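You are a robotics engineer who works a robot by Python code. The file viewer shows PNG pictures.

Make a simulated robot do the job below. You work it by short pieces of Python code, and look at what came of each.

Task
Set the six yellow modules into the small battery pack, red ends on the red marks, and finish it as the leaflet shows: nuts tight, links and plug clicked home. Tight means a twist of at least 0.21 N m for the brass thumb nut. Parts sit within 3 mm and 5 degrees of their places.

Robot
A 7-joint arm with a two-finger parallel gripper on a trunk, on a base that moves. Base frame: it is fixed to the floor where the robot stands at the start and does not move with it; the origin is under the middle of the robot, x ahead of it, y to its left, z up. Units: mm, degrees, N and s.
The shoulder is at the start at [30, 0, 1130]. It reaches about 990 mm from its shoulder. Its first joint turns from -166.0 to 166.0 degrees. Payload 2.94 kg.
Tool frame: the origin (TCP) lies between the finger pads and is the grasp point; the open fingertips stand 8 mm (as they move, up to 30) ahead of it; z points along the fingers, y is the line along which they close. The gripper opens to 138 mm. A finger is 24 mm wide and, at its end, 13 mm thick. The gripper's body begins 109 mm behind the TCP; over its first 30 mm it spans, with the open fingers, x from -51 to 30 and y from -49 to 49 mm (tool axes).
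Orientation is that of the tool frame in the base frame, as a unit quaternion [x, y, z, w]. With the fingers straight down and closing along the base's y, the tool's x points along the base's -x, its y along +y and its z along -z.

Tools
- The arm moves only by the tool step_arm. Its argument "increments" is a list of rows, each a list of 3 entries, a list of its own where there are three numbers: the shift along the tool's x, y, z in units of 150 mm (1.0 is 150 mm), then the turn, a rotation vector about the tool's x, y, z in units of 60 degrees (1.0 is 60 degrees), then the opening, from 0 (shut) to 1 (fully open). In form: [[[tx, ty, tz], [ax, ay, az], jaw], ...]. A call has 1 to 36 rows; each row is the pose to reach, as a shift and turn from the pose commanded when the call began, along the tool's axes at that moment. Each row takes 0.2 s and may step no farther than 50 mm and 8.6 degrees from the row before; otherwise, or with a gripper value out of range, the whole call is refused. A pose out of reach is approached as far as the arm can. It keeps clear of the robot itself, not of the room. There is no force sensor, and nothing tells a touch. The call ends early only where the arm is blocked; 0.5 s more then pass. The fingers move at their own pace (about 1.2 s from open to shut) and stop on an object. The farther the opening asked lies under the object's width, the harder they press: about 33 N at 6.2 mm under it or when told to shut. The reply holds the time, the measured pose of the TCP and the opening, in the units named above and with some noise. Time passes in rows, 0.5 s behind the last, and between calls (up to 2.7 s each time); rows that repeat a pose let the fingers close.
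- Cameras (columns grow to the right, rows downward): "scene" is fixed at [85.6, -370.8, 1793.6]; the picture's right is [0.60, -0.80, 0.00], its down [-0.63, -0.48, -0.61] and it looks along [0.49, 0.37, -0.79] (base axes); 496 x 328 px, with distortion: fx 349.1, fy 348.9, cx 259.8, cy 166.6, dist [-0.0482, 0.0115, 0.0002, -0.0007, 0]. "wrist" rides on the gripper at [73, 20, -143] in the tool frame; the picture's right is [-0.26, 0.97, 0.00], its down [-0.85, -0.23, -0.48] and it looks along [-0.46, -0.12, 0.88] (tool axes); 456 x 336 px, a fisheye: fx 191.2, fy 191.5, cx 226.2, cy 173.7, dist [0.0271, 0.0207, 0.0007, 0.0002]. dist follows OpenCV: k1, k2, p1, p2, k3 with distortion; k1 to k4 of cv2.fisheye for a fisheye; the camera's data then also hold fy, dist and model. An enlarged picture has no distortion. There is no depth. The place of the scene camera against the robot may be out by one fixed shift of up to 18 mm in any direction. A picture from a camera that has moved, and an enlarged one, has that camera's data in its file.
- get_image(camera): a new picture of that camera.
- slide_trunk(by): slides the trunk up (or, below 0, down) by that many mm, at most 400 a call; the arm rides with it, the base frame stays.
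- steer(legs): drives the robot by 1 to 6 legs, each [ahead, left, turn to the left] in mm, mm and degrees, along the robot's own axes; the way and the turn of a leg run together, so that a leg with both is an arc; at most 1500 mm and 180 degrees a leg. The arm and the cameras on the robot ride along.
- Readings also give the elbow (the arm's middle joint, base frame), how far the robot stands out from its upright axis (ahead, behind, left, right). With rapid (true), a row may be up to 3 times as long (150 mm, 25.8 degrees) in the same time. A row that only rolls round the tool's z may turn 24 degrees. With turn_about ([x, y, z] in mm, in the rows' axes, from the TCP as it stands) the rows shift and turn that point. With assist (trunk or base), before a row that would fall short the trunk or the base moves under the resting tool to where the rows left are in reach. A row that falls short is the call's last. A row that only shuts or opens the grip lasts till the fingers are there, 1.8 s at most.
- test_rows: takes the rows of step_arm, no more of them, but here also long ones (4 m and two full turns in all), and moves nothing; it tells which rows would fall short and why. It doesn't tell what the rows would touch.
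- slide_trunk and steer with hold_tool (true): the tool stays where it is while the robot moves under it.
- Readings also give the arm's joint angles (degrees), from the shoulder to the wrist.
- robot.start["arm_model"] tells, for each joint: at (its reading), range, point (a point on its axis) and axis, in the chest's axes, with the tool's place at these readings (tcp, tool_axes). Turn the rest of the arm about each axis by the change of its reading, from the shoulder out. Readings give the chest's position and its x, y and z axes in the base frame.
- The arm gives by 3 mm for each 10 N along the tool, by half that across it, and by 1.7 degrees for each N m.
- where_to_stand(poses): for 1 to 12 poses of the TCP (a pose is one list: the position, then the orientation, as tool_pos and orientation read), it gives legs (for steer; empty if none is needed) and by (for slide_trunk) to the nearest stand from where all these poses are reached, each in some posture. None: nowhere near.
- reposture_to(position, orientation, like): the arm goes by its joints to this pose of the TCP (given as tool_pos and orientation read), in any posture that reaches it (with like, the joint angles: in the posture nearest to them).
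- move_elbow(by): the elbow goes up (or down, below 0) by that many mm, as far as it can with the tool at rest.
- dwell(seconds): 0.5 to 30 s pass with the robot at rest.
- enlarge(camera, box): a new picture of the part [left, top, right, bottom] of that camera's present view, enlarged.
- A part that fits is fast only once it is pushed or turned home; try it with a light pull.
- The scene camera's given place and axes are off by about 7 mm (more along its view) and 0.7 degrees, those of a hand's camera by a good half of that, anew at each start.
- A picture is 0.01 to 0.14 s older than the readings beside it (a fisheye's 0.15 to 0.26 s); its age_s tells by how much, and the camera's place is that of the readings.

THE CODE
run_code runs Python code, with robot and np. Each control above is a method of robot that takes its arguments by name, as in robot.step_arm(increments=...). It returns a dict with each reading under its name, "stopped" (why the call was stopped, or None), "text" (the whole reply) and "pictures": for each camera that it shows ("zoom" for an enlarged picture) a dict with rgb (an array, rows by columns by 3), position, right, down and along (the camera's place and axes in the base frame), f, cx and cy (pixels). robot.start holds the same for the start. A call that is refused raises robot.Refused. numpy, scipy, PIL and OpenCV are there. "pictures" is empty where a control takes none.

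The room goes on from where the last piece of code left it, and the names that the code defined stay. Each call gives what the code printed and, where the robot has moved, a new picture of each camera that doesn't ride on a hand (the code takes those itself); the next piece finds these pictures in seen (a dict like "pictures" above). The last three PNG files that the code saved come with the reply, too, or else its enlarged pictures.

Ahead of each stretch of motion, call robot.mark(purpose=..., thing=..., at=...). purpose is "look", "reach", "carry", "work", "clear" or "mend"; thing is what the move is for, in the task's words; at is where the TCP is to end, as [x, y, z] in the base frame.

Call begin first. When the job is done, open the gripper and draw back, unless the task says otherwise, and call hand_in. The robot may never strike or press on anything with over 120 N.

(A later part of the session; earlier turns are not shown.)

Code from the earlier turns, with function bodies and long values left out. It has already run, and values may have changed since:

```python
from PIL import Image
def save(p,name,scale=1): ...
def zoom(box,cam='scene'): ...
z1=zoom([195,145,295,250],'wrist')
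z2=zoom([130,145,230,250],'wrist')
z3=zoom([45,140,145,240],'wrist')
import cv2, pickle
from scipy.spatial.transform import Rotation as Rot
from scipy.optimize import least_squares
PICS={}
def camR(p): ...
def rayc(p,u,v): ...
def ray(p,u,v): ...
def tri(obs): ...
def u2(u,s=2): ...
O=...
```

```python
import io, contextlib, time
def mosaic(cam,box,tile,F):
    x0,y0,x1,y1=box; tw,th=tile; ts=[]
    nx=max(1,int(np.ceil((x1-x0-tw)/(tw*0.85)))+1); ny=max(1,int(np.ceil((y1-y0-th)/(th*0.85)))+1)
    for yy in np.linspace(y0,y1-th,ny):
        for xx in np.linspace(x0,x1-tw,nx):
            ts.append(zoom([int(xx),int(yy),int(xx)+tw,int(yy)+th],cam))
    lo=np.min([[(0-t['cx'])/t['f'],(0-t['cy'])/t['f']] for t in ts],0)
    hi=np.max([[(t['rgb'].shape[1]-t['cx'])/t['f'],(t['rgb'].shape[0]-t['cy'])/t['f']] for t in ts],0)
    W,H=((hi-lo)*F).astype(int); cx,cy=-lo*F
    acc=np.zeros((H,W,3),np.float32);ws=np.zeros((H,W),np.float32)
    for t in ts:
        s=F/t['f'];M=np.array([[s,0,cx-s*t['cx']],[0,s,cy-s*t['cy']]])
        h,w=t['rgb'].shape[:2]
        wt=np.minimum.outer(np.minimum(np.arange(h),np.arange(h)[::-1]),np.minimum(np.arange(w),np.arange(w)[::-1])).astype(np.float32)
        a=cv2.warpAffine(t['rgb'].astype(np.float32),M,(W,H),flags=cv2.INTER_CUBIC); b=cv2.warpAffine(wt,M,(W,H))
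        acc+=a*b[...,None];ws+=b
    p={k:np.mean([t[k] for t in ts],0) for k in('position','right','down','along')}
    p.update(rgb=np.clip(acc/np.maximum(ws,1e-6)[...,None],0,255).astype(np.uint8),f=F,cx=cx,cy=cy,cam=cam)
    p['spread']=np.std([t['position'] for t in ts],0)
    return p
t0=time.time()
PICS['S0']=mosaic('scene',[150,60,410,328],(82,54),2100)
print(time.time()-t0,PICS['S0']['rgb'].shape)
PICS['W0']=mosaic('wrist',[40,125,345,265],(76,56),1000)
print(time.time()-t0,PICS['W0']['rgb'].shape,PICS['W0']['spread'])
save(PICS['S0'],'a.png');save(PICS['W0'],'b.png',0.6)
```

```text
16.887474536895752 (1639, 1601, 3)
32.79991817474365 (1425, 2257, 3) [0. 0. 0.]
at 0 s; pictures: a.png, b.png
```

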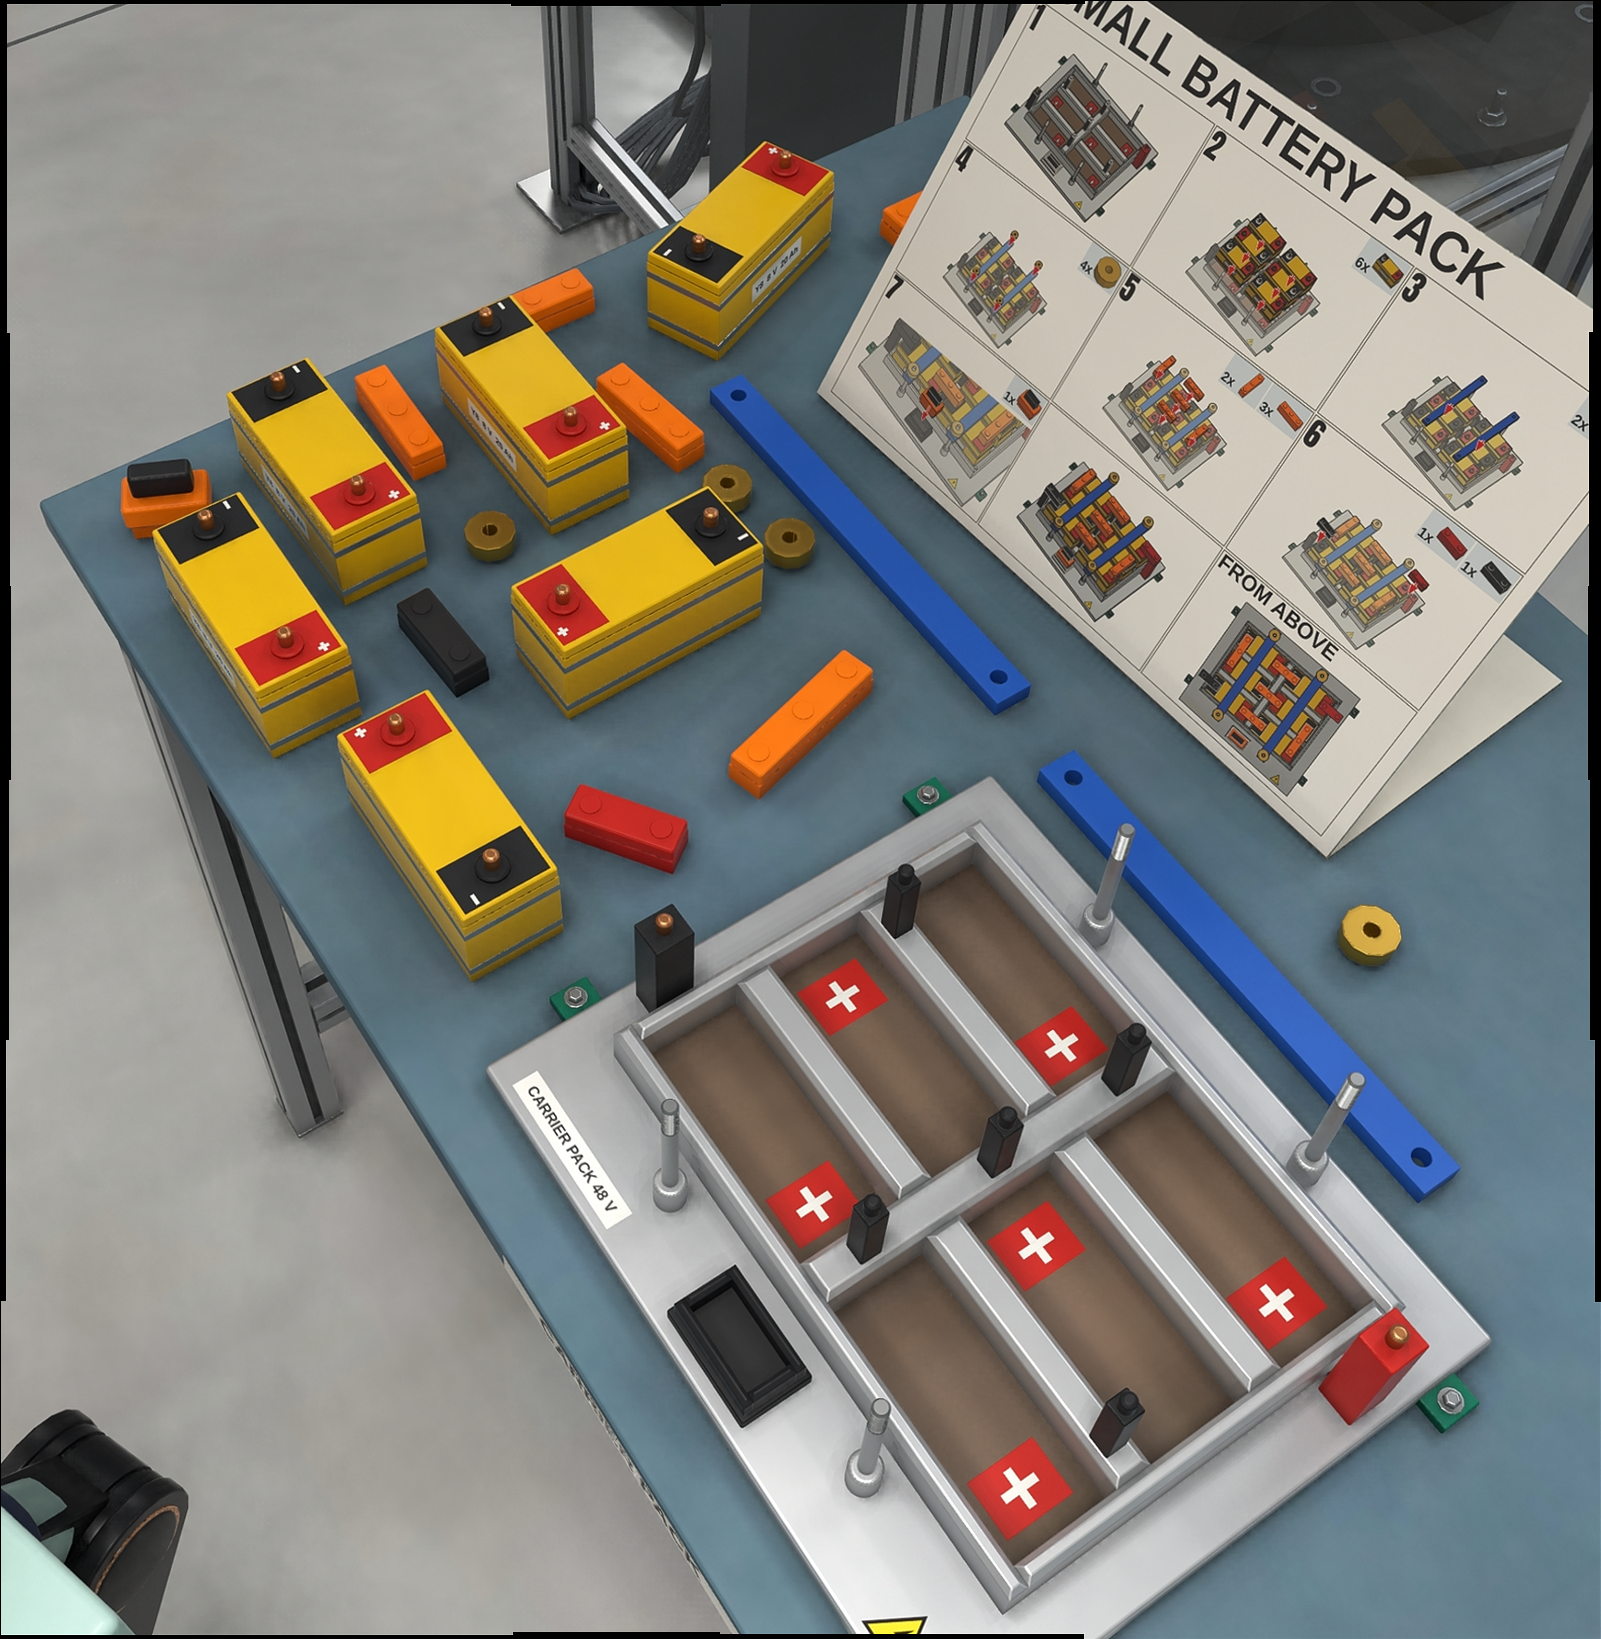

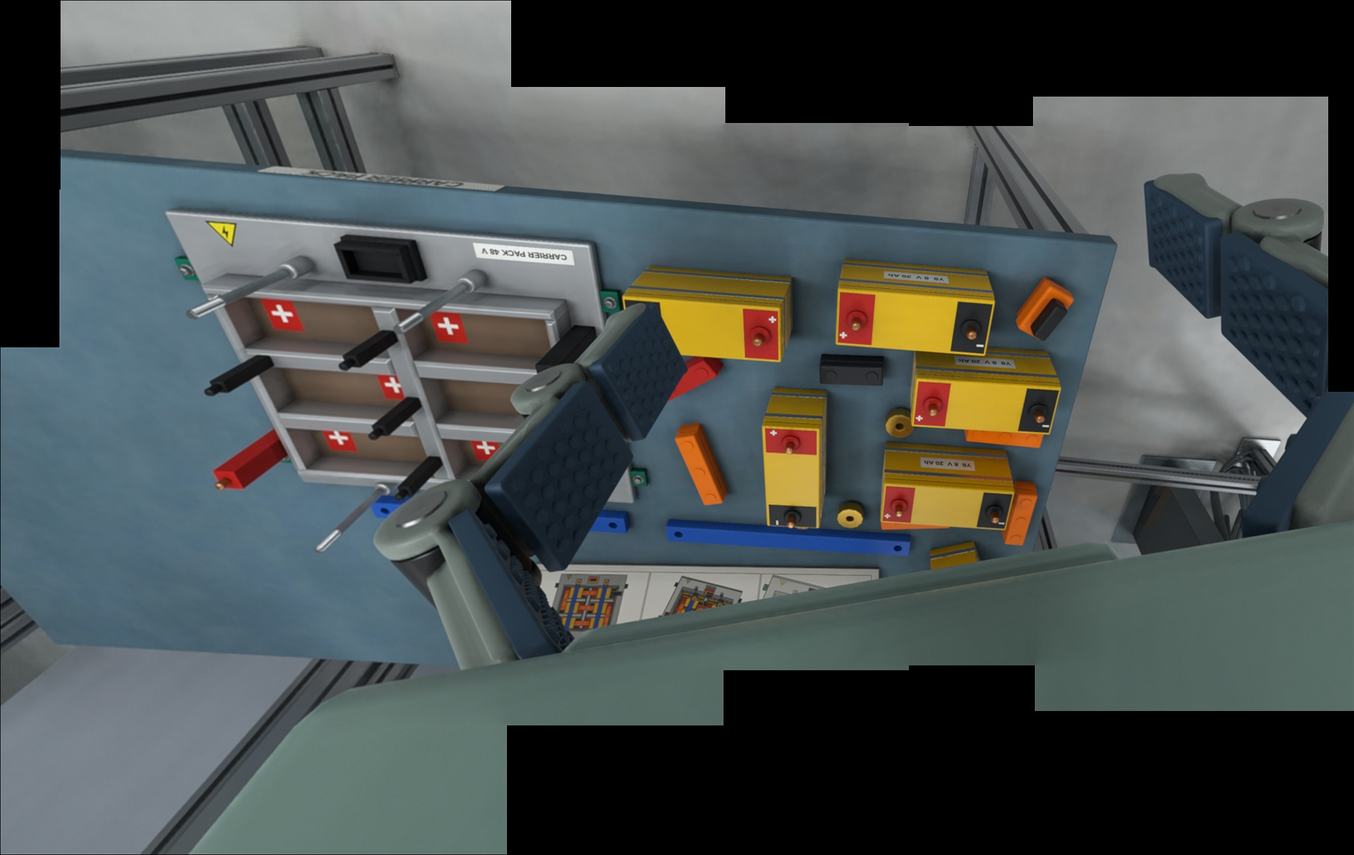

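```python
from scipy import ndimage as ndi
for k in PICS: PICS[k]['cam']='scene' if k[0] in 'sS' else 'wrist'
def blob(p,u,v,kind='white',r=14):
    im=p['rgb'].astype(float);u0,v0=int(round(u))-r,int(round(v))-r
    a=im[v0:v0+2*r+1,u0:u0+2*r+1]
    s=a.min(2) if kind=='white' else (-a[...,2] if kind=='holeblue' else -a.sum(2))
    c=s[max(0,r-5):r+6,max(0,r-5):r+6]
    hi=np.percentile(c,92);lo=np.median(np.r_[s[0],s[-1],s[:,0],s[:,-1]])
    m=s>(hi+lo)/2;L,n=ndi.label(m)
    yy,xx=np.mgrid[:2*r+1,:2*r+1]
    d=np.where(m,(yy-r)**2+(xx-r)**2,1e9);l=L.flat[d.argmin()]
    mm=ndi.binary_dilation(L==l,iterations=1);w=np.clip((s-lo)/(hi-lo),0,1)*mm
    return u0+(w*xx).sum()/w.sum(),v0+(w*yy).sum()/w.sum()
OBS=[] # (img,name,u,v,sigma px)
def addb(img,name,u,v,kind='white',r=14,sig=0.5):
    a=blob(PICS[img],u,v,kind,r);OBS.append((img,name,a[0],a[1],sig))
    if np.hypot(a[0]-u,a[1]-v)>4: print('moved',img,name,np.array(a)-[u,v])
for n,(u,v) in dict(x1=(814,1203),x2=(843,996),x3=(1061,1044),x4=(1020,1488),x5=(1036,1245),x6=(1276,1302)).items(): addb('S0',n,u,v,r=26)
for n,(u,v) in {'A+':(323,646),'B+':(393,494),'C+':(604,426),'D+':(562,631),'E+':(360,733),'F+':(772,150),'A-':(226,505),'B-':(296,369),'C-':(503,306),'D-':(742,537),'E-':(475,899),'F-':(667,252)}.items(): addb('S0',n,u,v,r=9)
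for n,(u,v) in dict(h1a=(738,395),h1b=(998,677),h2a=(1073,777),h2b=(1421,1157)).items(): addb('S0',n,u,v,'holeblue',r=14,sig=0.8)
for n,(u,v) in {'A+':(845,336),'A-':(979,345),'B+':(919,418),'B-':(1046,425),'C+':(887,520),'C-':(1001,523),'D+':(774,434),'D-':(777,522),'E+':(772,319)}.items(): addb('W0',n,u/.6,v/.6,r=9)
for n,(u,v) in dict(x1=(449,326),x4=(283,315),x6=(339,437)).items(): addb('W0',n,u/.6,v/.6,r=24,sig=1)
for n,(u,v) in dict(h1a=(897,548),h1b=(678,534),h2a=(610,521),h2b=(384,510)).items(): addb('W0',n,u/.6,v/.6,'holeblue',r=11,sig=1)
for k,v in O.items():
    if k[0]=='x' or k in('bar1a','Acorner'): continue
    for n,u,vv in v: OBS.append((n,k,u2(u),u2(vv),1.2))
def zgroup(n):
    if n[0]=='x' and len(n)==2: return 'floor'
    if len(n)==2 and n[1] in '+-': return 'modtop'
    if n[0]=='h' and len(n)==3: return 'bartop'
    if len(n)==4 and n[1:] in('red','blk'): return 'tip'
    if n.startswith('nut') and len(n)==4: return 'nuttop'
    if n.startswith('stud'): return 'studtop'
    if n.startswith('bolt'): return 'bolt'
    return ZG.get(n)
ZG={}
CAL={'s':np.zeros(6),'w':np.zeros(6),'img':{}}
PT={}
POSEGRP={'w1':'W0','w2':'W0','w3':'W0'}
def pose(p,name=None,cal=None):
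    cal=cal or CAL
    R=camR(p);U,_,Vt=np.linalg.svd(R);R=U@Vt
    c=cal['s'] if p['cam']=='scene' else cal['w']
    R1=R@Rot.from_rotvec(np.radians(c[3:])).as_matrix();t=p['position']+R@c[:3]
    e=cal['img'].get(POSEGRP.get(name,name))
    if e is not None:
        t=t+e[:3];R1=Rot.from_rotvec(np.radians(e[3:])).as_matrix()@R1
    return R1,t
def P_(n): return (PICS[n],n) if isinstance(n,str) else (n,None)
def proj(n,X,cal=None):
    p,nm=P_(n);R,t=pose(p,nm,cal);Y=(np.asarray(X,float)-t)@R
    return np.stack([p['cx']+p['f']*Y[...,0]/Y[...,2],p['cy']+p['f']*Y[...,1]/Y[...,2]],-1)
def cray(n,u,v):
    p,nm=P_(n);R,t=pose(p,nm);d=R@rayc(p,u,v);return t,d/np.linalg.norm(d)
def onz(n,u,v,z):
    t,d=cray(n,u,v);return t+d*(z-t[2])/d[2]
SIGP,SIGR=0.4,0.08
def BA(verbose=True):
    names=sorted({o[1] for o in OBS});cnt={n:sum(o[1]==n for o in OBS) for n in names}
    gs=sorted({zgroup(n) for n in names if zgroup(n) and cnt[n]>1})
    names=[n for n in names if cnt[n]>1 or zgroup(n) in gs]
    obs=[o for o in OBS if o[1] in names]
    imgs=sorted({POSEGRP.get(o[0],o[0]) for o in obs if PICS[o[0]]['cam']=='wrist'})
    X0=[]
    for n in names:
        oo=[o for o in obs if o[1]==n]
        X0.append(PT[n] if n in PT else (tri([cray(o[0],o[2],o[3]) for o in oo])[0] if len(oo)>1 else onz(oo[0][0],oo[0][2],oo[0][3],880)))
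    X0=np.array(X0);gi=np.array([gs.index(zgroup(n)) if zgroup(n) in gs else -1 for n in names])
    z0=[np.median(X0[gi==i,2]) for i in range(len(gs))]
    x0=np.r_[CAL['s'],CAL['w'],np.concatenate([CAL['img'].get(i,np.zeros(6)) for i in imgs]),z0,X0.ravel()]
    by={}
    for o in obs: by.setdefault(o[0],[]).append(o)
    by={k:(np.array([names.index(o[1]) for o in v]),np.array([o[2:4] for o in v]),np.array([o[4] for o in v]),v) for k,v in by.items()}
    ni=len(imgs)
    def un(x): return {'s':x[:6],'w':x[6:12],'img':{k:x[12+6*i:18+6*i] for i,k in enumerate(imgs)}},x[12+6*ni:12+6*ni+len(gs)],x[12+6*ni+len(gs):].reshape(-1,3)
    def f(x):
        c,z,X=un(x);r=[]
        for k,(ix,uv,s,_) in by.items():
            e=(proj(k,X[ix],c)-uv)/s[:,None]
            e=e/ (1+(e**2).sum(1,keepdims=True)/9)**0.25
            r.append(e.ravel())
        r+= [c['s']/[11,11,14,.6,.6,.6],c['w']/[3,3,4,.35,.35,.35],(X[gi>=0,2]-z[gi[gi>=0]])/0.15]
        r+=[c['img'][k]/([SIGP]*3+[SIGR]*3) for k in imgs]
        r+=EXTRA(c,dict(zip(names,X)),dict(zip(gs,z)))
        return np.concatenate(r)
    s=least_squares(f,x0,method='lm',x_scale=1.0)
    c,z,X=un(s.x);CAL.update(c);PT.update(dict(zip(names,X)));ZZ.update(dict(zip(gs,z)))
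    C=np.linalg.inv(s.jac.T@s.jac);sd=np.sqrt(np.diag(C))
    if verbose:
        print('cost',2*s.cost,'dof',len(s.fun)-len(x0));print('scene',c['s'],sd[:6]);print('wrist',c['w'],sd[6:12])
        for k in imgs[-8:]: print(' ',k,c['img'][k])
        print({g:(round(a,1),round(b,1)) for g,a,b in zip(gs,z,sd[12+6*ni:])})
        for k,(ix,uv,sg,v) in by.items():
            e=proj(k,X[ix])-uv
            for o,ee in zip(v,e):
                if np.linalg.norm(ee)>3*o[4]: print('  outlier',k,o[1],ee)
ZZ={}
def EXTRA(c,X,z): return []
BA()
for n in sorted(PT): print(n,PT[n])
```

```text
moved W0 x6 [  0.22 -10.  ]
moved W0 h2a [4.3  6.69]
cost 98.62543127305705 dof 59
scene [-8.98  6.86 -5.95 -0.66  0.22  0.08] [ 7.49  5.41 11.45  0.16  0.22  0.25]
wrist [ 0.05  0.82  0.59 -0.01 -0.14 -0.32] [2.98 2.92 3.86 0.15 0.19 0.26]
  W0 [ 0.02 -0.    0.   -0.01  0.    0.01]
{'bartop': (np.float64(854.1), np.float64(9.4)), 'bolt': (np.float64(851.5), np.float64(9.4)), 'floor': (np.float64(854.0), np.float64(9.4)), 'modtop': (np.float64(907.3), np.float64(8.6)), 'nuttop': (np.float64(858.6), np.float64(9.4)), 'studtop': (np.float64(950.9), np.float64(8.0)), 'tip': (np.float64(918.5), np.float64(8.4))}
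  outlier W0 C+ [ 1.1  -8.96]
  outlier W0 x6 [-1.31  9.63]
A+ [498.03 182.1  907.3 ]
A- [538.23 292.61 907.32]
Ablk [519.52 287.97 918.52]
Ared [486.85 197.75 918.53]
B+ [600.34 223.44 907.32]
B- [639.   334.46 907.31]
Bblk [620.22 329.7  918.52]
Bred [588.69 238.94 918.52]
C+ [713.11 161.61 907.37]
C- [752.66 272.43 907.31]
Cblk [734.05 268.21 918.53]
Cred [701.06 177.18 918.52]
D+ [581.99  87.35 907.31]
D- [693.28  49.53 907.3 ]
Dblk [688.76  68.52 918.53]
Dred [597.35  99.67 918.52]
E+ [468.35 129.14 907.31]
E- [428.43  18.35 907.31]
Ered [480.27 113.86 918.52]
F+ [968.21 224.59 907.31]
F- [850.73 220.89 907.31]
bolt1 [438.78 -33.12 851.48]
bolt2 [ 647.09 -108.11  851.48]
h1a [820.92 143.57 854.07]
h1b [733.46 -98.44 854.07]
h2a [ 700.38 -165.77  854.07]
h2b [ 612.95 -407.86  854.06]
nut1 [642.51 193.16 858.62]
nut2 [755.76 104.59 858.61]
redpost [ 492.04 -430.66  930.7 ]
stud1 [ 383.44 -134.03  950.91]
stud2 [ 331.08 -278.45  950.94]
stud4 [ 573.23 -365.61  950.91]
tabcorner [507.04 432.44 841.28]
x1 [ 420.29 -191.08  854.  ]
x2 [ 517.69 -140.77  853.99]
x3 [ 560.34 -241.65  853.99]
x4 [ 368.5  -334.82  854.  ]
x5 [ 465.67 -284.45  853.99]
x6 [ 508.29 -385.47  853.97]
at 0 s; pictures: none, as the robot has not moved
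```

```python
OBS=[o for o in OBS if (o[0],o[1]) not in[('W0','C+'),('W0','x6'),('W0','h2a')]]
BA()
d=PT['x3']-PT['x1']+PT['x6']-PT['x4'];YAW=np.degrees(np.arctan2(d[1],d[0]));print(YAW)
def Rz(a): return Rot.from_euler('z',a,degrees=True).as_matrix()
def uv(X): return np.asarray(X)@Rz(YAW)
def xy(U): return np.asarray(U,float)@Rz(YAW).T
from PIL import ImageDraw
def ortho(n,z,ur,vr,s=2,grid=20,lab=True):
    # picture: v grows to the left, u grows upward
    p,_=P_(n)
    W=int((vr[1]-vr[0])*s);H=int((ur[1]-ur[0])*s)
    V,U=np.meshgrid(vr[1]-np.arange(W)/s,ur[1]-np.arange(H)/s)
    q=proj(n,xy(np.stack([U,V,np.full_like(U,z)],-1))).astype(np.float32)
    a=cv2.remap(p['rgb'],q[...,0],q[...,1],cv2.INTER_CUBIC)
    if not grid: return a
    im=Image.fromarray(a);dr=ImageDraw.Draw(im,'RGBA')
    for u in np.arange(np.ceil(ur[0]/grid)*grid,ur[1],grid):
        y=(ur[1]-u)*s;dr.line([0,y,W,y],fill=(255,255,255,70));dr.text((2,y-11),'%d'%u,fill=(0,255,255,255))
    for v in np.arange(np.ceil(vr[0]/grid)*grid,vr[1],grid):
        x=(vr[1]-v)*s;dr.line([x,0,x,H],fill=(255,255,255,70));dr.text((x+2,2),'%d'%v,fill=(0,255,255,255))
    return np.array(im)
for n in sorted(PT): print(n,uv(PT[n]))
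save(ortho('S0',ZZ['modtop'],(320,960),(60,620),2),'a.png')
save(ortho('S0',ZZ['nuttop']+2,(320,1000),(60,620),2),'b.png')
save(ortho('S0',ZZ['floor']+20,(320,800),(-280,160),2.5),'c.png')
```

```text
cost 13.90659065509229 dof 53
scene [-8.59  7.77 -5.26 -0.62  0.19  0.1 ] [ 7.5   5.47 11.45  0.16  0.22  0.25]
wrist [ 0.09  0.85  0.49  0.01 -0.1  -0.29] [2.98 2.92 3.86 0.16 0.19 0.26]
  W0 [ 0.02 -0.    0.   -0.01  0.    0.01]
{'bartop': (np.float64(853.3), np.float64(9.5)), 'bolt': (np.float64(850.8), np.float64(9.4)), 'floor': (np.float64(853.5), np.float64(9.4)), 'modtop': (np.float64(906.6), np.float64(8.6)), 'nuttop': (np.float64(858.0), np.float64(9.4)), 'studtop': (np.float64(950.3), np.float64(8.0)), 'tip': (np.float64(917.9), np.float64(8.4))}
-19.88920277841829
A+ [406.53 341.1  906.57]
A- [406.79 458.88 906.58]
Ablk [390.73 448.08 917.87]
Ared [390.66 352.   917.88]
B+ [488.76 414.89 906.59]
B- [487.41 532.63 906.58]
Bblk [471.32 521.7  917.88]
Bred [472.5  425.47 917.88]
C+ [615.43 395.05 906.58]
C- [615.46 512.92 906.59]
Cblk [599.35 502.56 917.89]
Cred [599.21 405.6  917.88]
D+ [517.75 280.51 906.58]
D- [635.31 282.82 906.58]
Dblk [624.55 299.13 917.88]
Dred [527.98 297.31 917.88]
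E+ [396.61 281.13 906.58]
E- [396.77 163.35 906.58]
Ered [413.   270.79 917.88]
F+ [834.43 541.29 906.58]
F- [725.15 497.78 906.58]
bolt1 [423.94 118.44 850.79]
bolt2 [645.37 118.83 850.79]
h1a [723.43 414.89 853.3 ]
h1b [723.37 157.35 853.31]
h2a [715.13  82.79 853.3 ]
h2b [ 715.15 -174.66  853.29]
nut1 [538.66 400.75 857.96]
nut2 [675.31 355.94 857.96]
redpost [ 609.21 -237.31  929.92]
stud1 [406.22   4.58 950.24]
stud2 [ 406.1  -149.02  950.27]
stud4 [ 663.4  -148.55  950.24]
tabcorner [329.89 580.23 840.19]
x1 [460.25 -36.43 853.48]
x2 [534.74  44.01 853.47]
x3 [609.13 -36.34 853.47]
x4 [ 460.43 -189.18  853.47]
x5 [ 534.67 -108.79  853.47]
x6 [ 609.17 -189.26  853.47]
at 0 s; pictures: a.png, b.png, c.png
```

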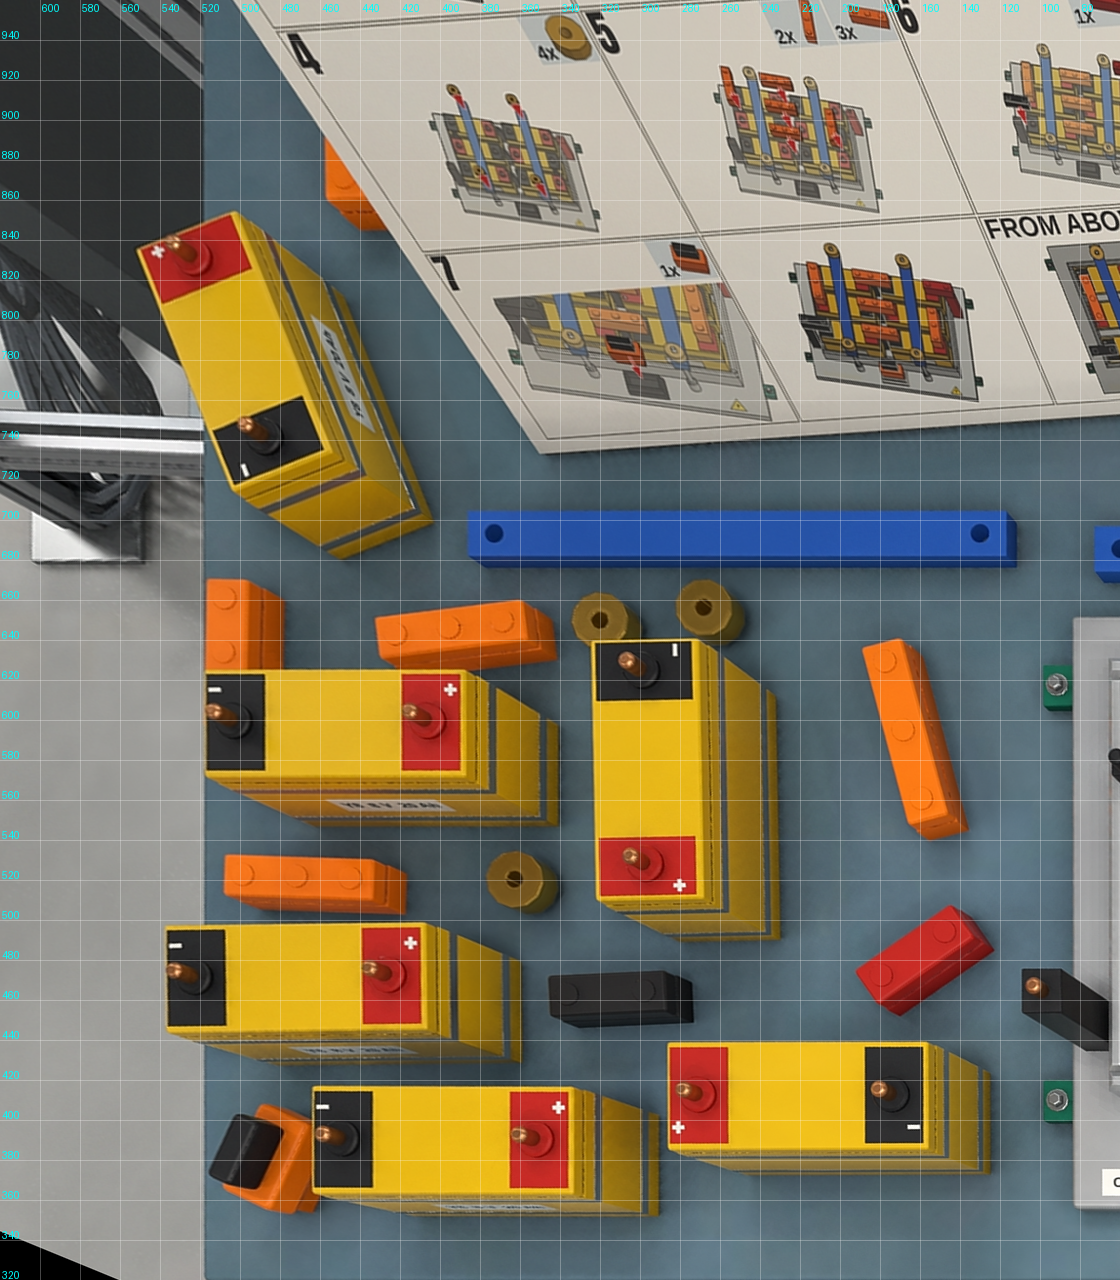

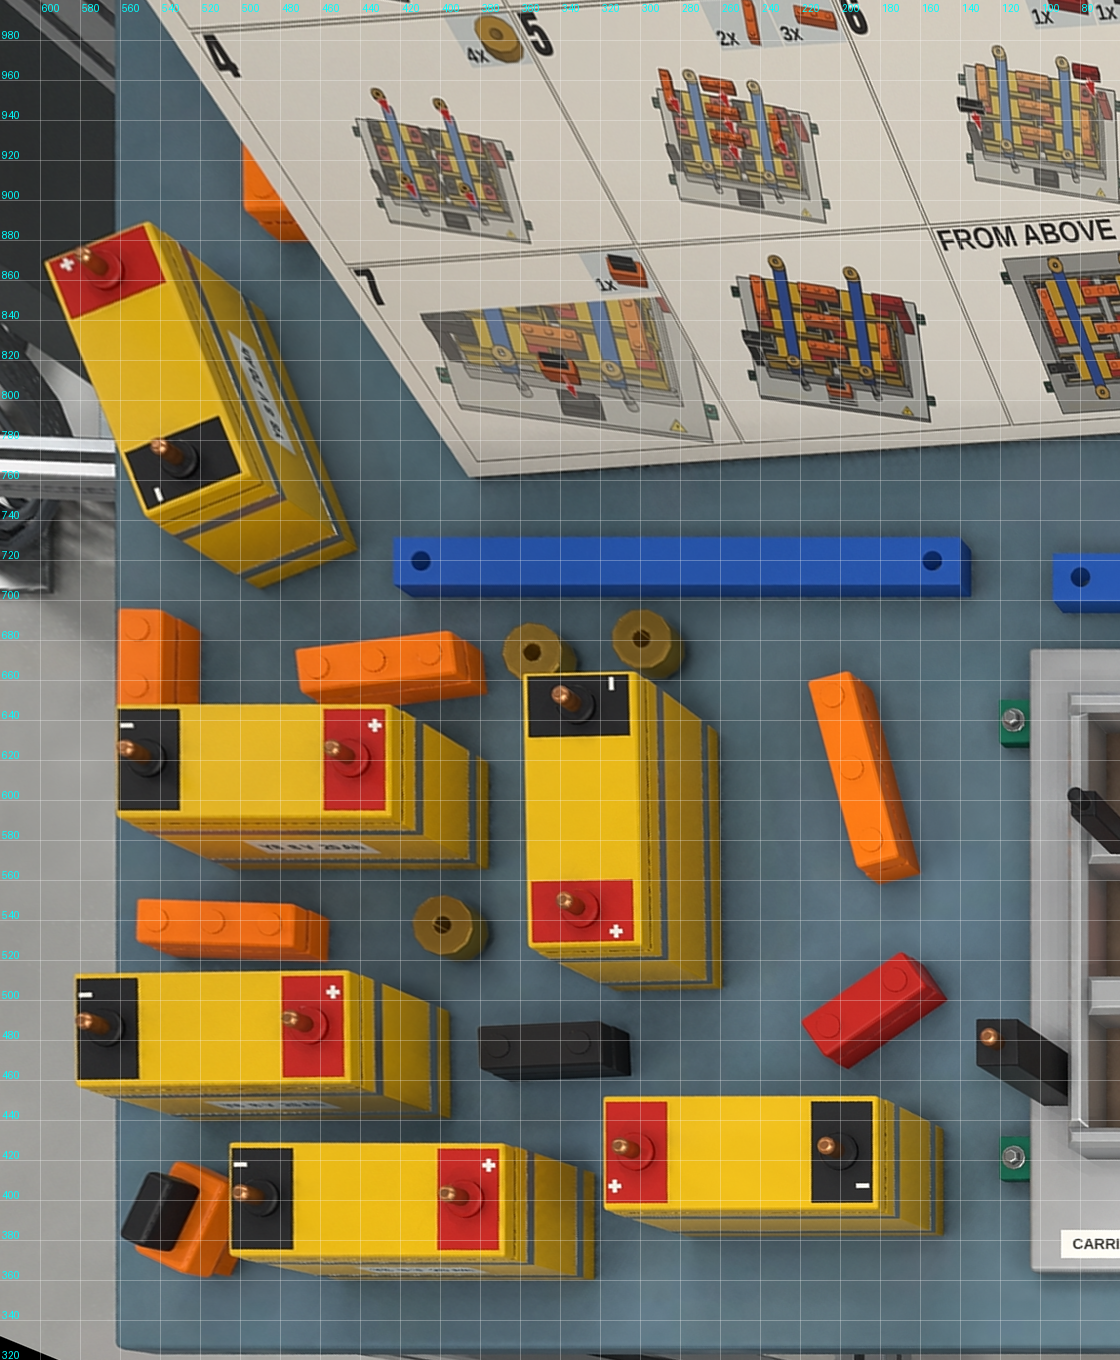

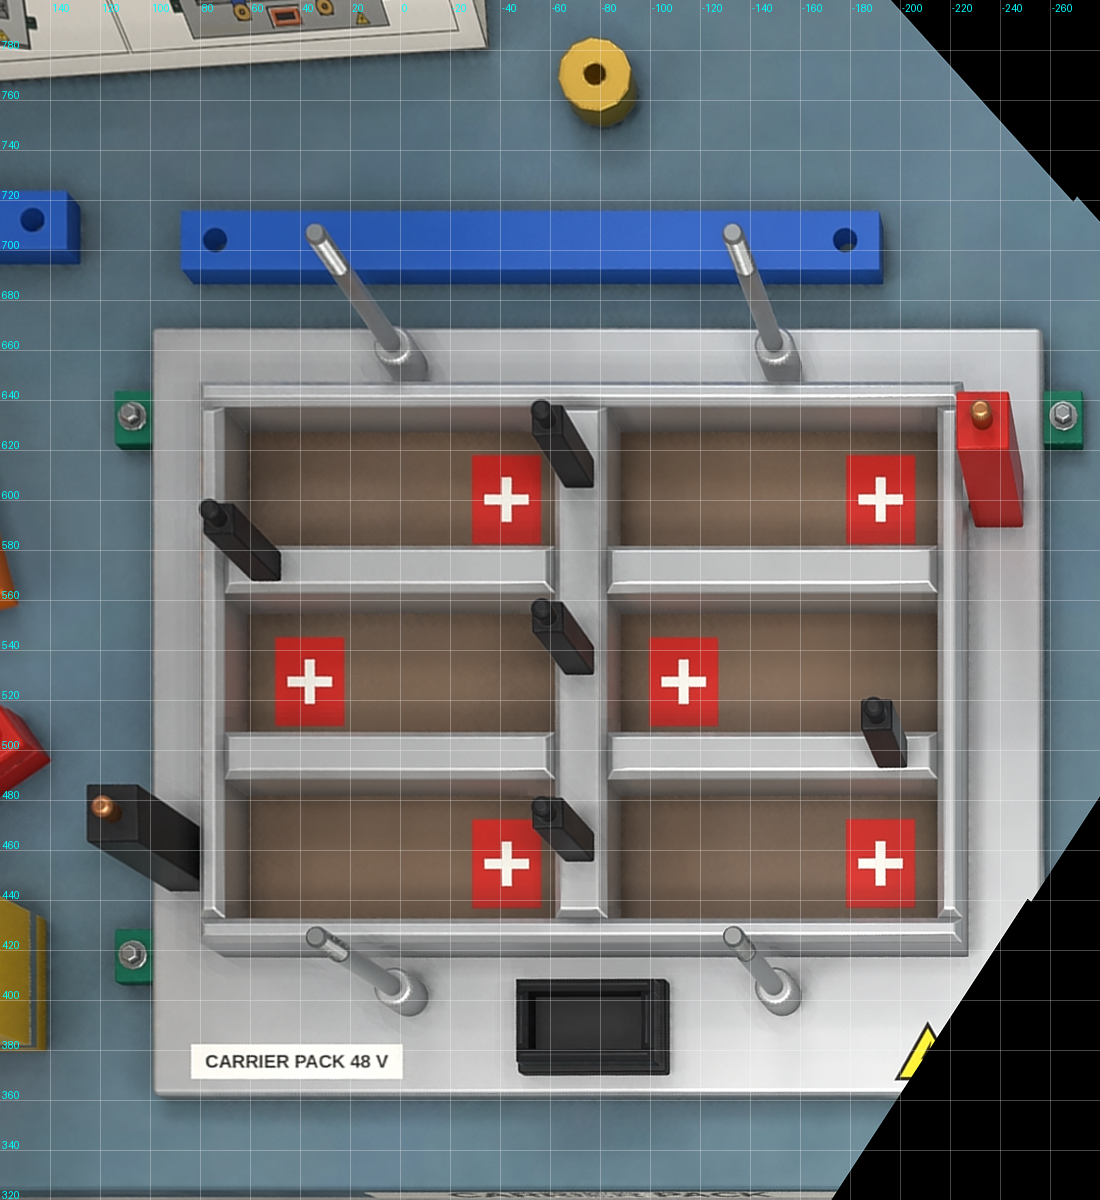

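```python
PICS['wl']=zoom([30,0,230,140],'wrist');PICS['wl']['cam']='wrist';save(PICS['wl'],'a.png',2)
PICS['wr']=zoom([235,60,440,290],'wrist');PICS['wr']['cam']='wrist';save(PICS['wr'],'b.png',2)
PICS['sr']=zoom([30,0,330,200]);PICS['sr']['cam']='scene';save(PICS['sr'],'c.png',2)
for nm,(a,b) in dict(leg_foot=(300,1135),frame_foot=(565,235),frame_foot2=(517,185),cab=(712,215)).items(): print(nm,uv(onz('S0',a,b,0)))
def quat(yaw,tilt=0):
    # yaw: table-frame heading of the tool's -x (the way the camera looks); tilt: fingers lean that way
    R=Rz(YAW+yaw)@Rot.from_euler('y',-tilt,degrees=True).as_matrix()@np.diag([-1.,1,-1])
    return R
def Q(R): return Rot.from_matrix(R).as_quat().tolist()
def wts(*ps): return robot.where_to_stand(poses=[list(map(float,xy(p[:3])))+Q(quat(*p[3:])) for p in ps])['text']
print(wts((786,505,900,0)))
print(wts((942,487,870,0)))
print(wts((942,487,870,0,35)))
print(wts((780,-75,870,0)))
print(wts((599,454,900,0),(609,-149,900,0)))
```

```text
leg_foot [347.54 532.36   0.  ]
frame_foot [1177.31 1432.99   -0.  ]
frame_foot2 [1174.76 1547.41    0.  ]
cab [1353.06 1363.41    0.  ]
legs: [[450.0, 75.0, 0.0]]
by: -300.0
legs: [[825.0, 675.0, 0.0]]
by: 0.0
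legs: [[375.0, 75.0, 0.0]]
by: -300.0
legs: [[150.0, -150.0, 0.0], [0.0, 0.0, -15.0]]
by: 0.0
legs: [[150.0, 75.0, 0.0]]
by: 0.0
at 0 s; pictures: scene, a.png, b.png, c.png
```

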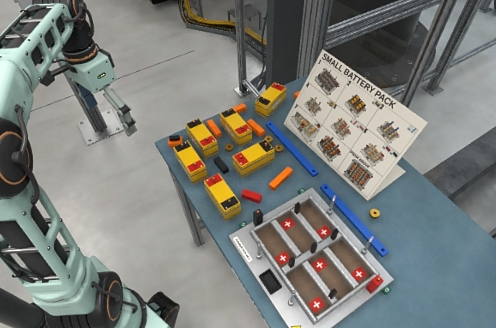

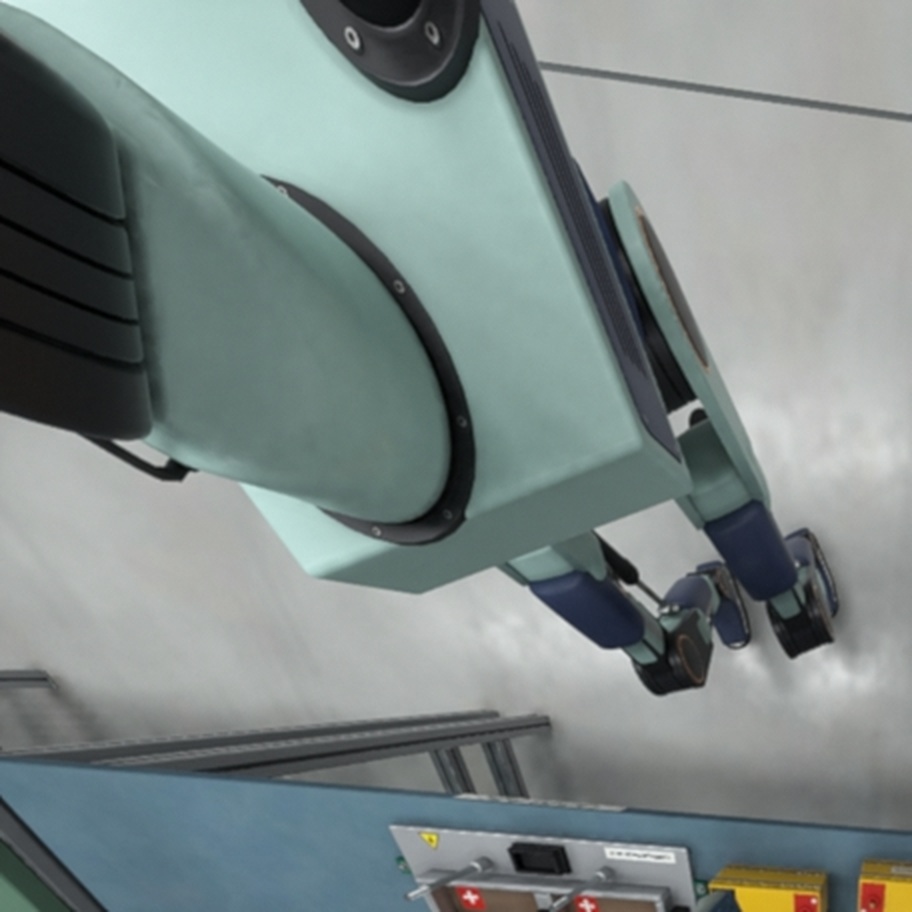

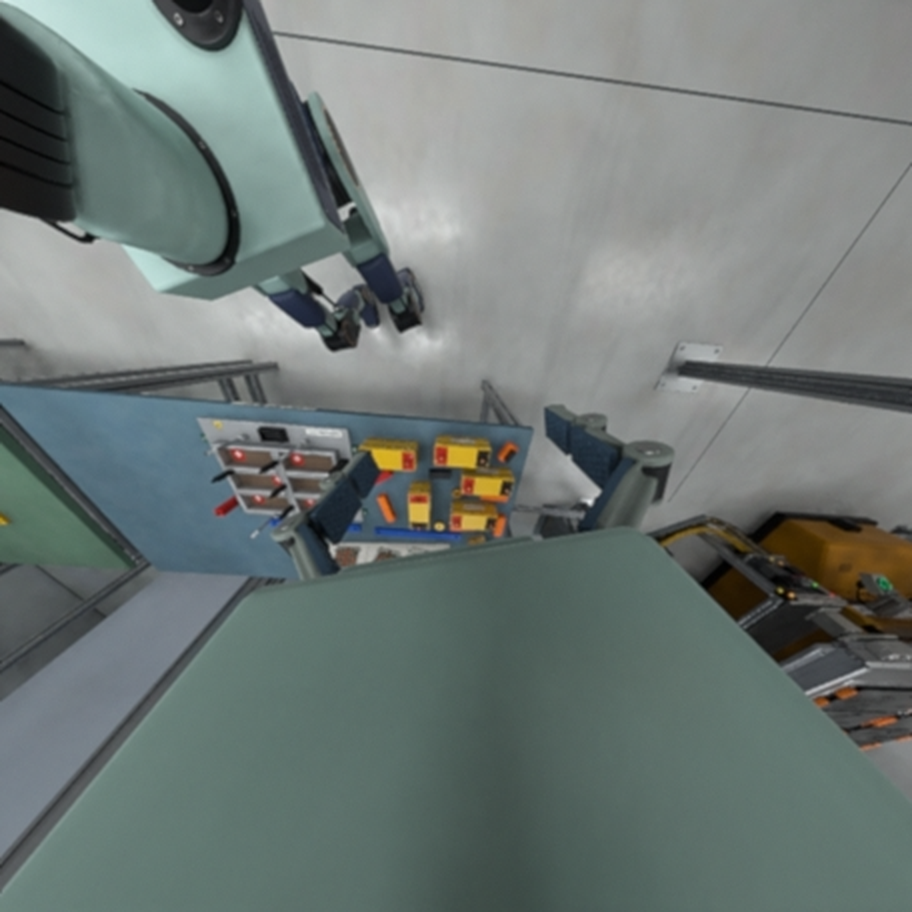

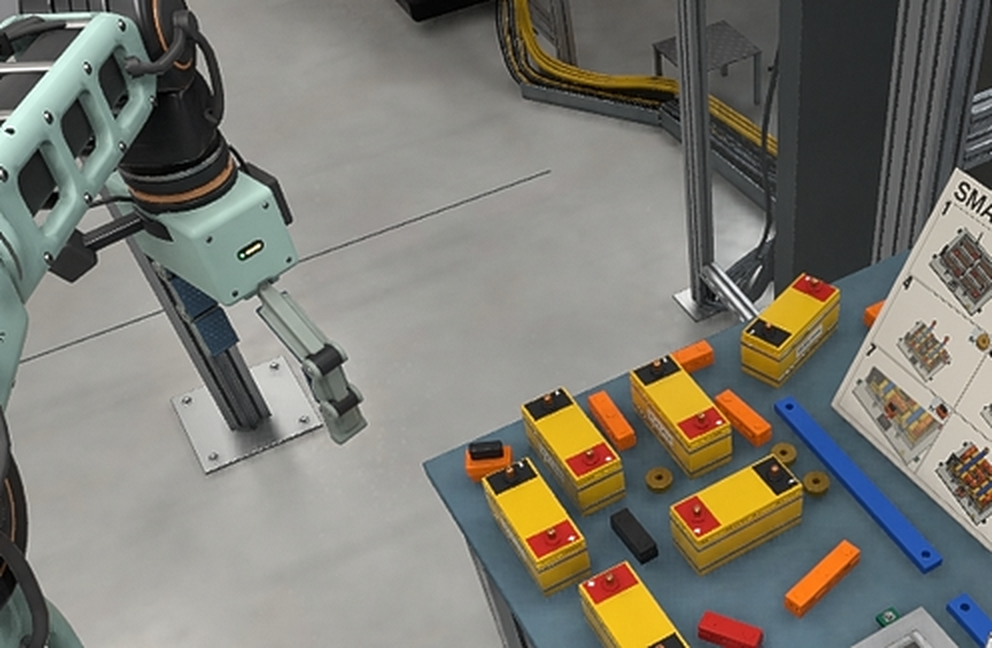

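```python
for z in (990,970,950):
    a=onz('wl',u2(308),u2(573),z);b=onz('wl',u2(640),u2(412),z);print(z,a,b)
    for top,(u,v) in((a,(418,592)),(b,(685,495))):
        t,d=cray('wl',u2(u),u2(v));x,e=tri([(t,d),(top,np.array([0,0,1.]))]);print('   bottom',x,e)
for z in (350,450,550): print('knees',z,onz('wl',u2(675),u2(692),z),onz('wl',u2(812),u2(655),z))
print('toes',onz('wl',u2(738),u2(647),20),onz('wl',u2(830),u2(615),20))
for (u,v) in((205,475),(172,398),(282,358),(325,425)): print('postplate',uv(onz('sr',u2(u),u2(v),0)))
print('right leg',uv(onz('wl',u2(549),u2(722),0)),uv(onz('wl',u2(497),u2(715),0)))
for (u,v) in((781,195),(780,295),(870,255),(700,300),(755,318)): print('cab',uv(onz('sr',u2(u),u2(v),0)))
print('leaflet',[uv(onz('S0',a,b,840)) for a,b in((820,395),(1328,856),(1561,682))])
print(wts((786,505,900,0,20)))
print(wts((723,286,860,0)))
print(wts((656,551,860,0)))
print(wts((786,505,900,-70)))
```

```text
990 [ 99.12 -85.46 990.  ] [ 90.07 177.73 990.  ]
   bottom [ 99.24 -85.51 915.53] [np.float64(0.13107495856053214), np.float64(0.13107495856048285)]
   bottom [ 96.29 170.11 914.36] [np.float64(9.840017492142549), np.float64(9.840017492142563)]
970 [  89.95 -106.56  970.  ] [ 80.39 171.25 970.  ]
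   bottom [  90.08 -106.62  891.39] [np.float64(0.13835337405136824), np.float64(0.13835337405136947)]
   bottom [ 86.96 163.2  890.16] [np.float64(10.38642037894609), np.float64(10.386420378946122)]
950 [  80.78 -127.66  950.  ] [ 70.72 164.76 950.  ]
   bottom [  80.91 -127.72  867.26] [np.float64(0.1456317895421814), np.float64(0.1456317895422074)]
   bottom [ 77.63 156.29 865.96] [np.float64(10.932823265749576), np.float64(10.93282326574964)]
knees 350 [ 170.97 -184.92  350.  ] [182.76 122.33 350.  ]
knees 450 [ 180.3  -136.99  450.  ] [190.91 139.55 450.  ]
knees 550 [189.63 -89.05 550.  ] [199.06 156.77 550.  ]
toes [  86.11 -122.04   20.  ] [ 82.74 143.72  20.  ]
postplate [  46.36 1599.35    0.  ]
postplate [  50.96 1868.55    0.  ]
postplate [ 301.62 1860.08    0.  ]
postplate [ 311.49 1600.28    0.  ]
right leg [ 363.57 -672.92    0.  ] [ 357.03 -820.68    0.  ]
cab [1624.46 1745.36    0.  ]
cab [1397.83 1412.12    0.  ]
cab [1674.54 1414.84    0.  ]
cab [1223.68 1503.24    0.  ]
cab [1300.87 1375.58   -0.  ]
leaflet [array([774.02, 397.37, 840.  ]), array([803.99, -23.89, 840.  ]), array([994.28, -11.41, 840.  ])]
legs: [[225.0, 150.0, 0.0]]
by: 0.0
legs: [[225.0, 150.0, 0.0]]
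by: 0.0
legs: [[225.0, 150.0, 0.0]]
by: 0.0
legs: [[450.0, 75.0, 0.0]]
by: -300.0
at 0 s; pictures: scene
```

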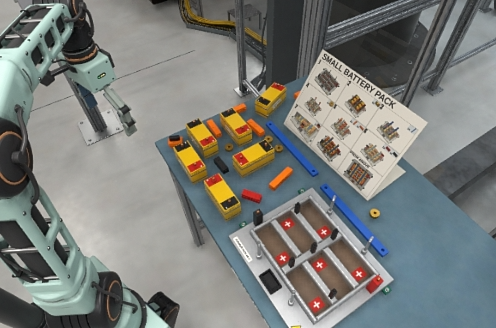

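```python
r=robot.get_image(camera='wrist');print(r['text']);print([k for k in r])
print(r['pictures']['wrist']['position'])
Rt=Rot.from_quat(robot.start['orientation']).as_matrix();pt=np.array(robot.start['tool_pos'])
print(Rt.T@(PICS['W0']['position']-pt),'\n',np.round(Rt.T@camR(PICS['W0']),4).tolist())
def toolortho(n,Rt,pt,x,yr,zr,s=6,grid=10):
    p,_=P_(n);W=int((yr[1]-yr[0])*s);H=int((zr[1]-zr[0])*s)
    Y,Z=np.meshgrid(yr[0]+np.arange(W)/s,zr[0]+np.arange(H)/s)
    q=proj(n,np.stack([np.full_like(Y,x),Y,Z],-1)@Rt.T+pt).astype(np.float32)
    im=Image.fromarray(cv2.remap(p['rgb'],q[...,0],q[...,1],cv2.INTER_CUBIC));dr=ImageDraw.Draw(im,'RGBA')
    for z in np.arange(np.ceil(zr[0]/grid)*grid,zr[1],grid):
        y=(z-zr[0])*s;dr.line([0,y,W,y],fill=(255,255,255,70));dr.text((2,y-11),'%d'%z,fill=(255,0,0,255))
    for v in np.arange(np.ceil(yr[0]/grid)*grid,yr[1],grid):
        xx=(v-yr[0])*s;dr.line([xx,0,xx,H],fill=(255,255,255,70));dr.text((xx+2,2),'%d'%v,fill=(255,0,0,255))
    return np.array(im)
PICS['wf']=zoom([280,110,400,240],'wrist');PICS['wf']['cam']='wrist'
save(toolortho('W0',Rt,pt,12,(-110,110),(-100,30),6),'a.png')
save(toolortho('wf',Rt,pt,12,(30,110),(-100,30),6),'b.png')
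```

```text
taken
['stopped', 'text', 'taken', 'pictures']
[ 263.3  294.7 1350.2]
[  71.7   21.2 -141.3] 
 [[-0.2626, -0.8487, -0.4591], [0.9649, -0.2308, -0.1252], [0.0003, -0.4759, 0.8795]]
at 0 s; pictures: a.png, b.png
```

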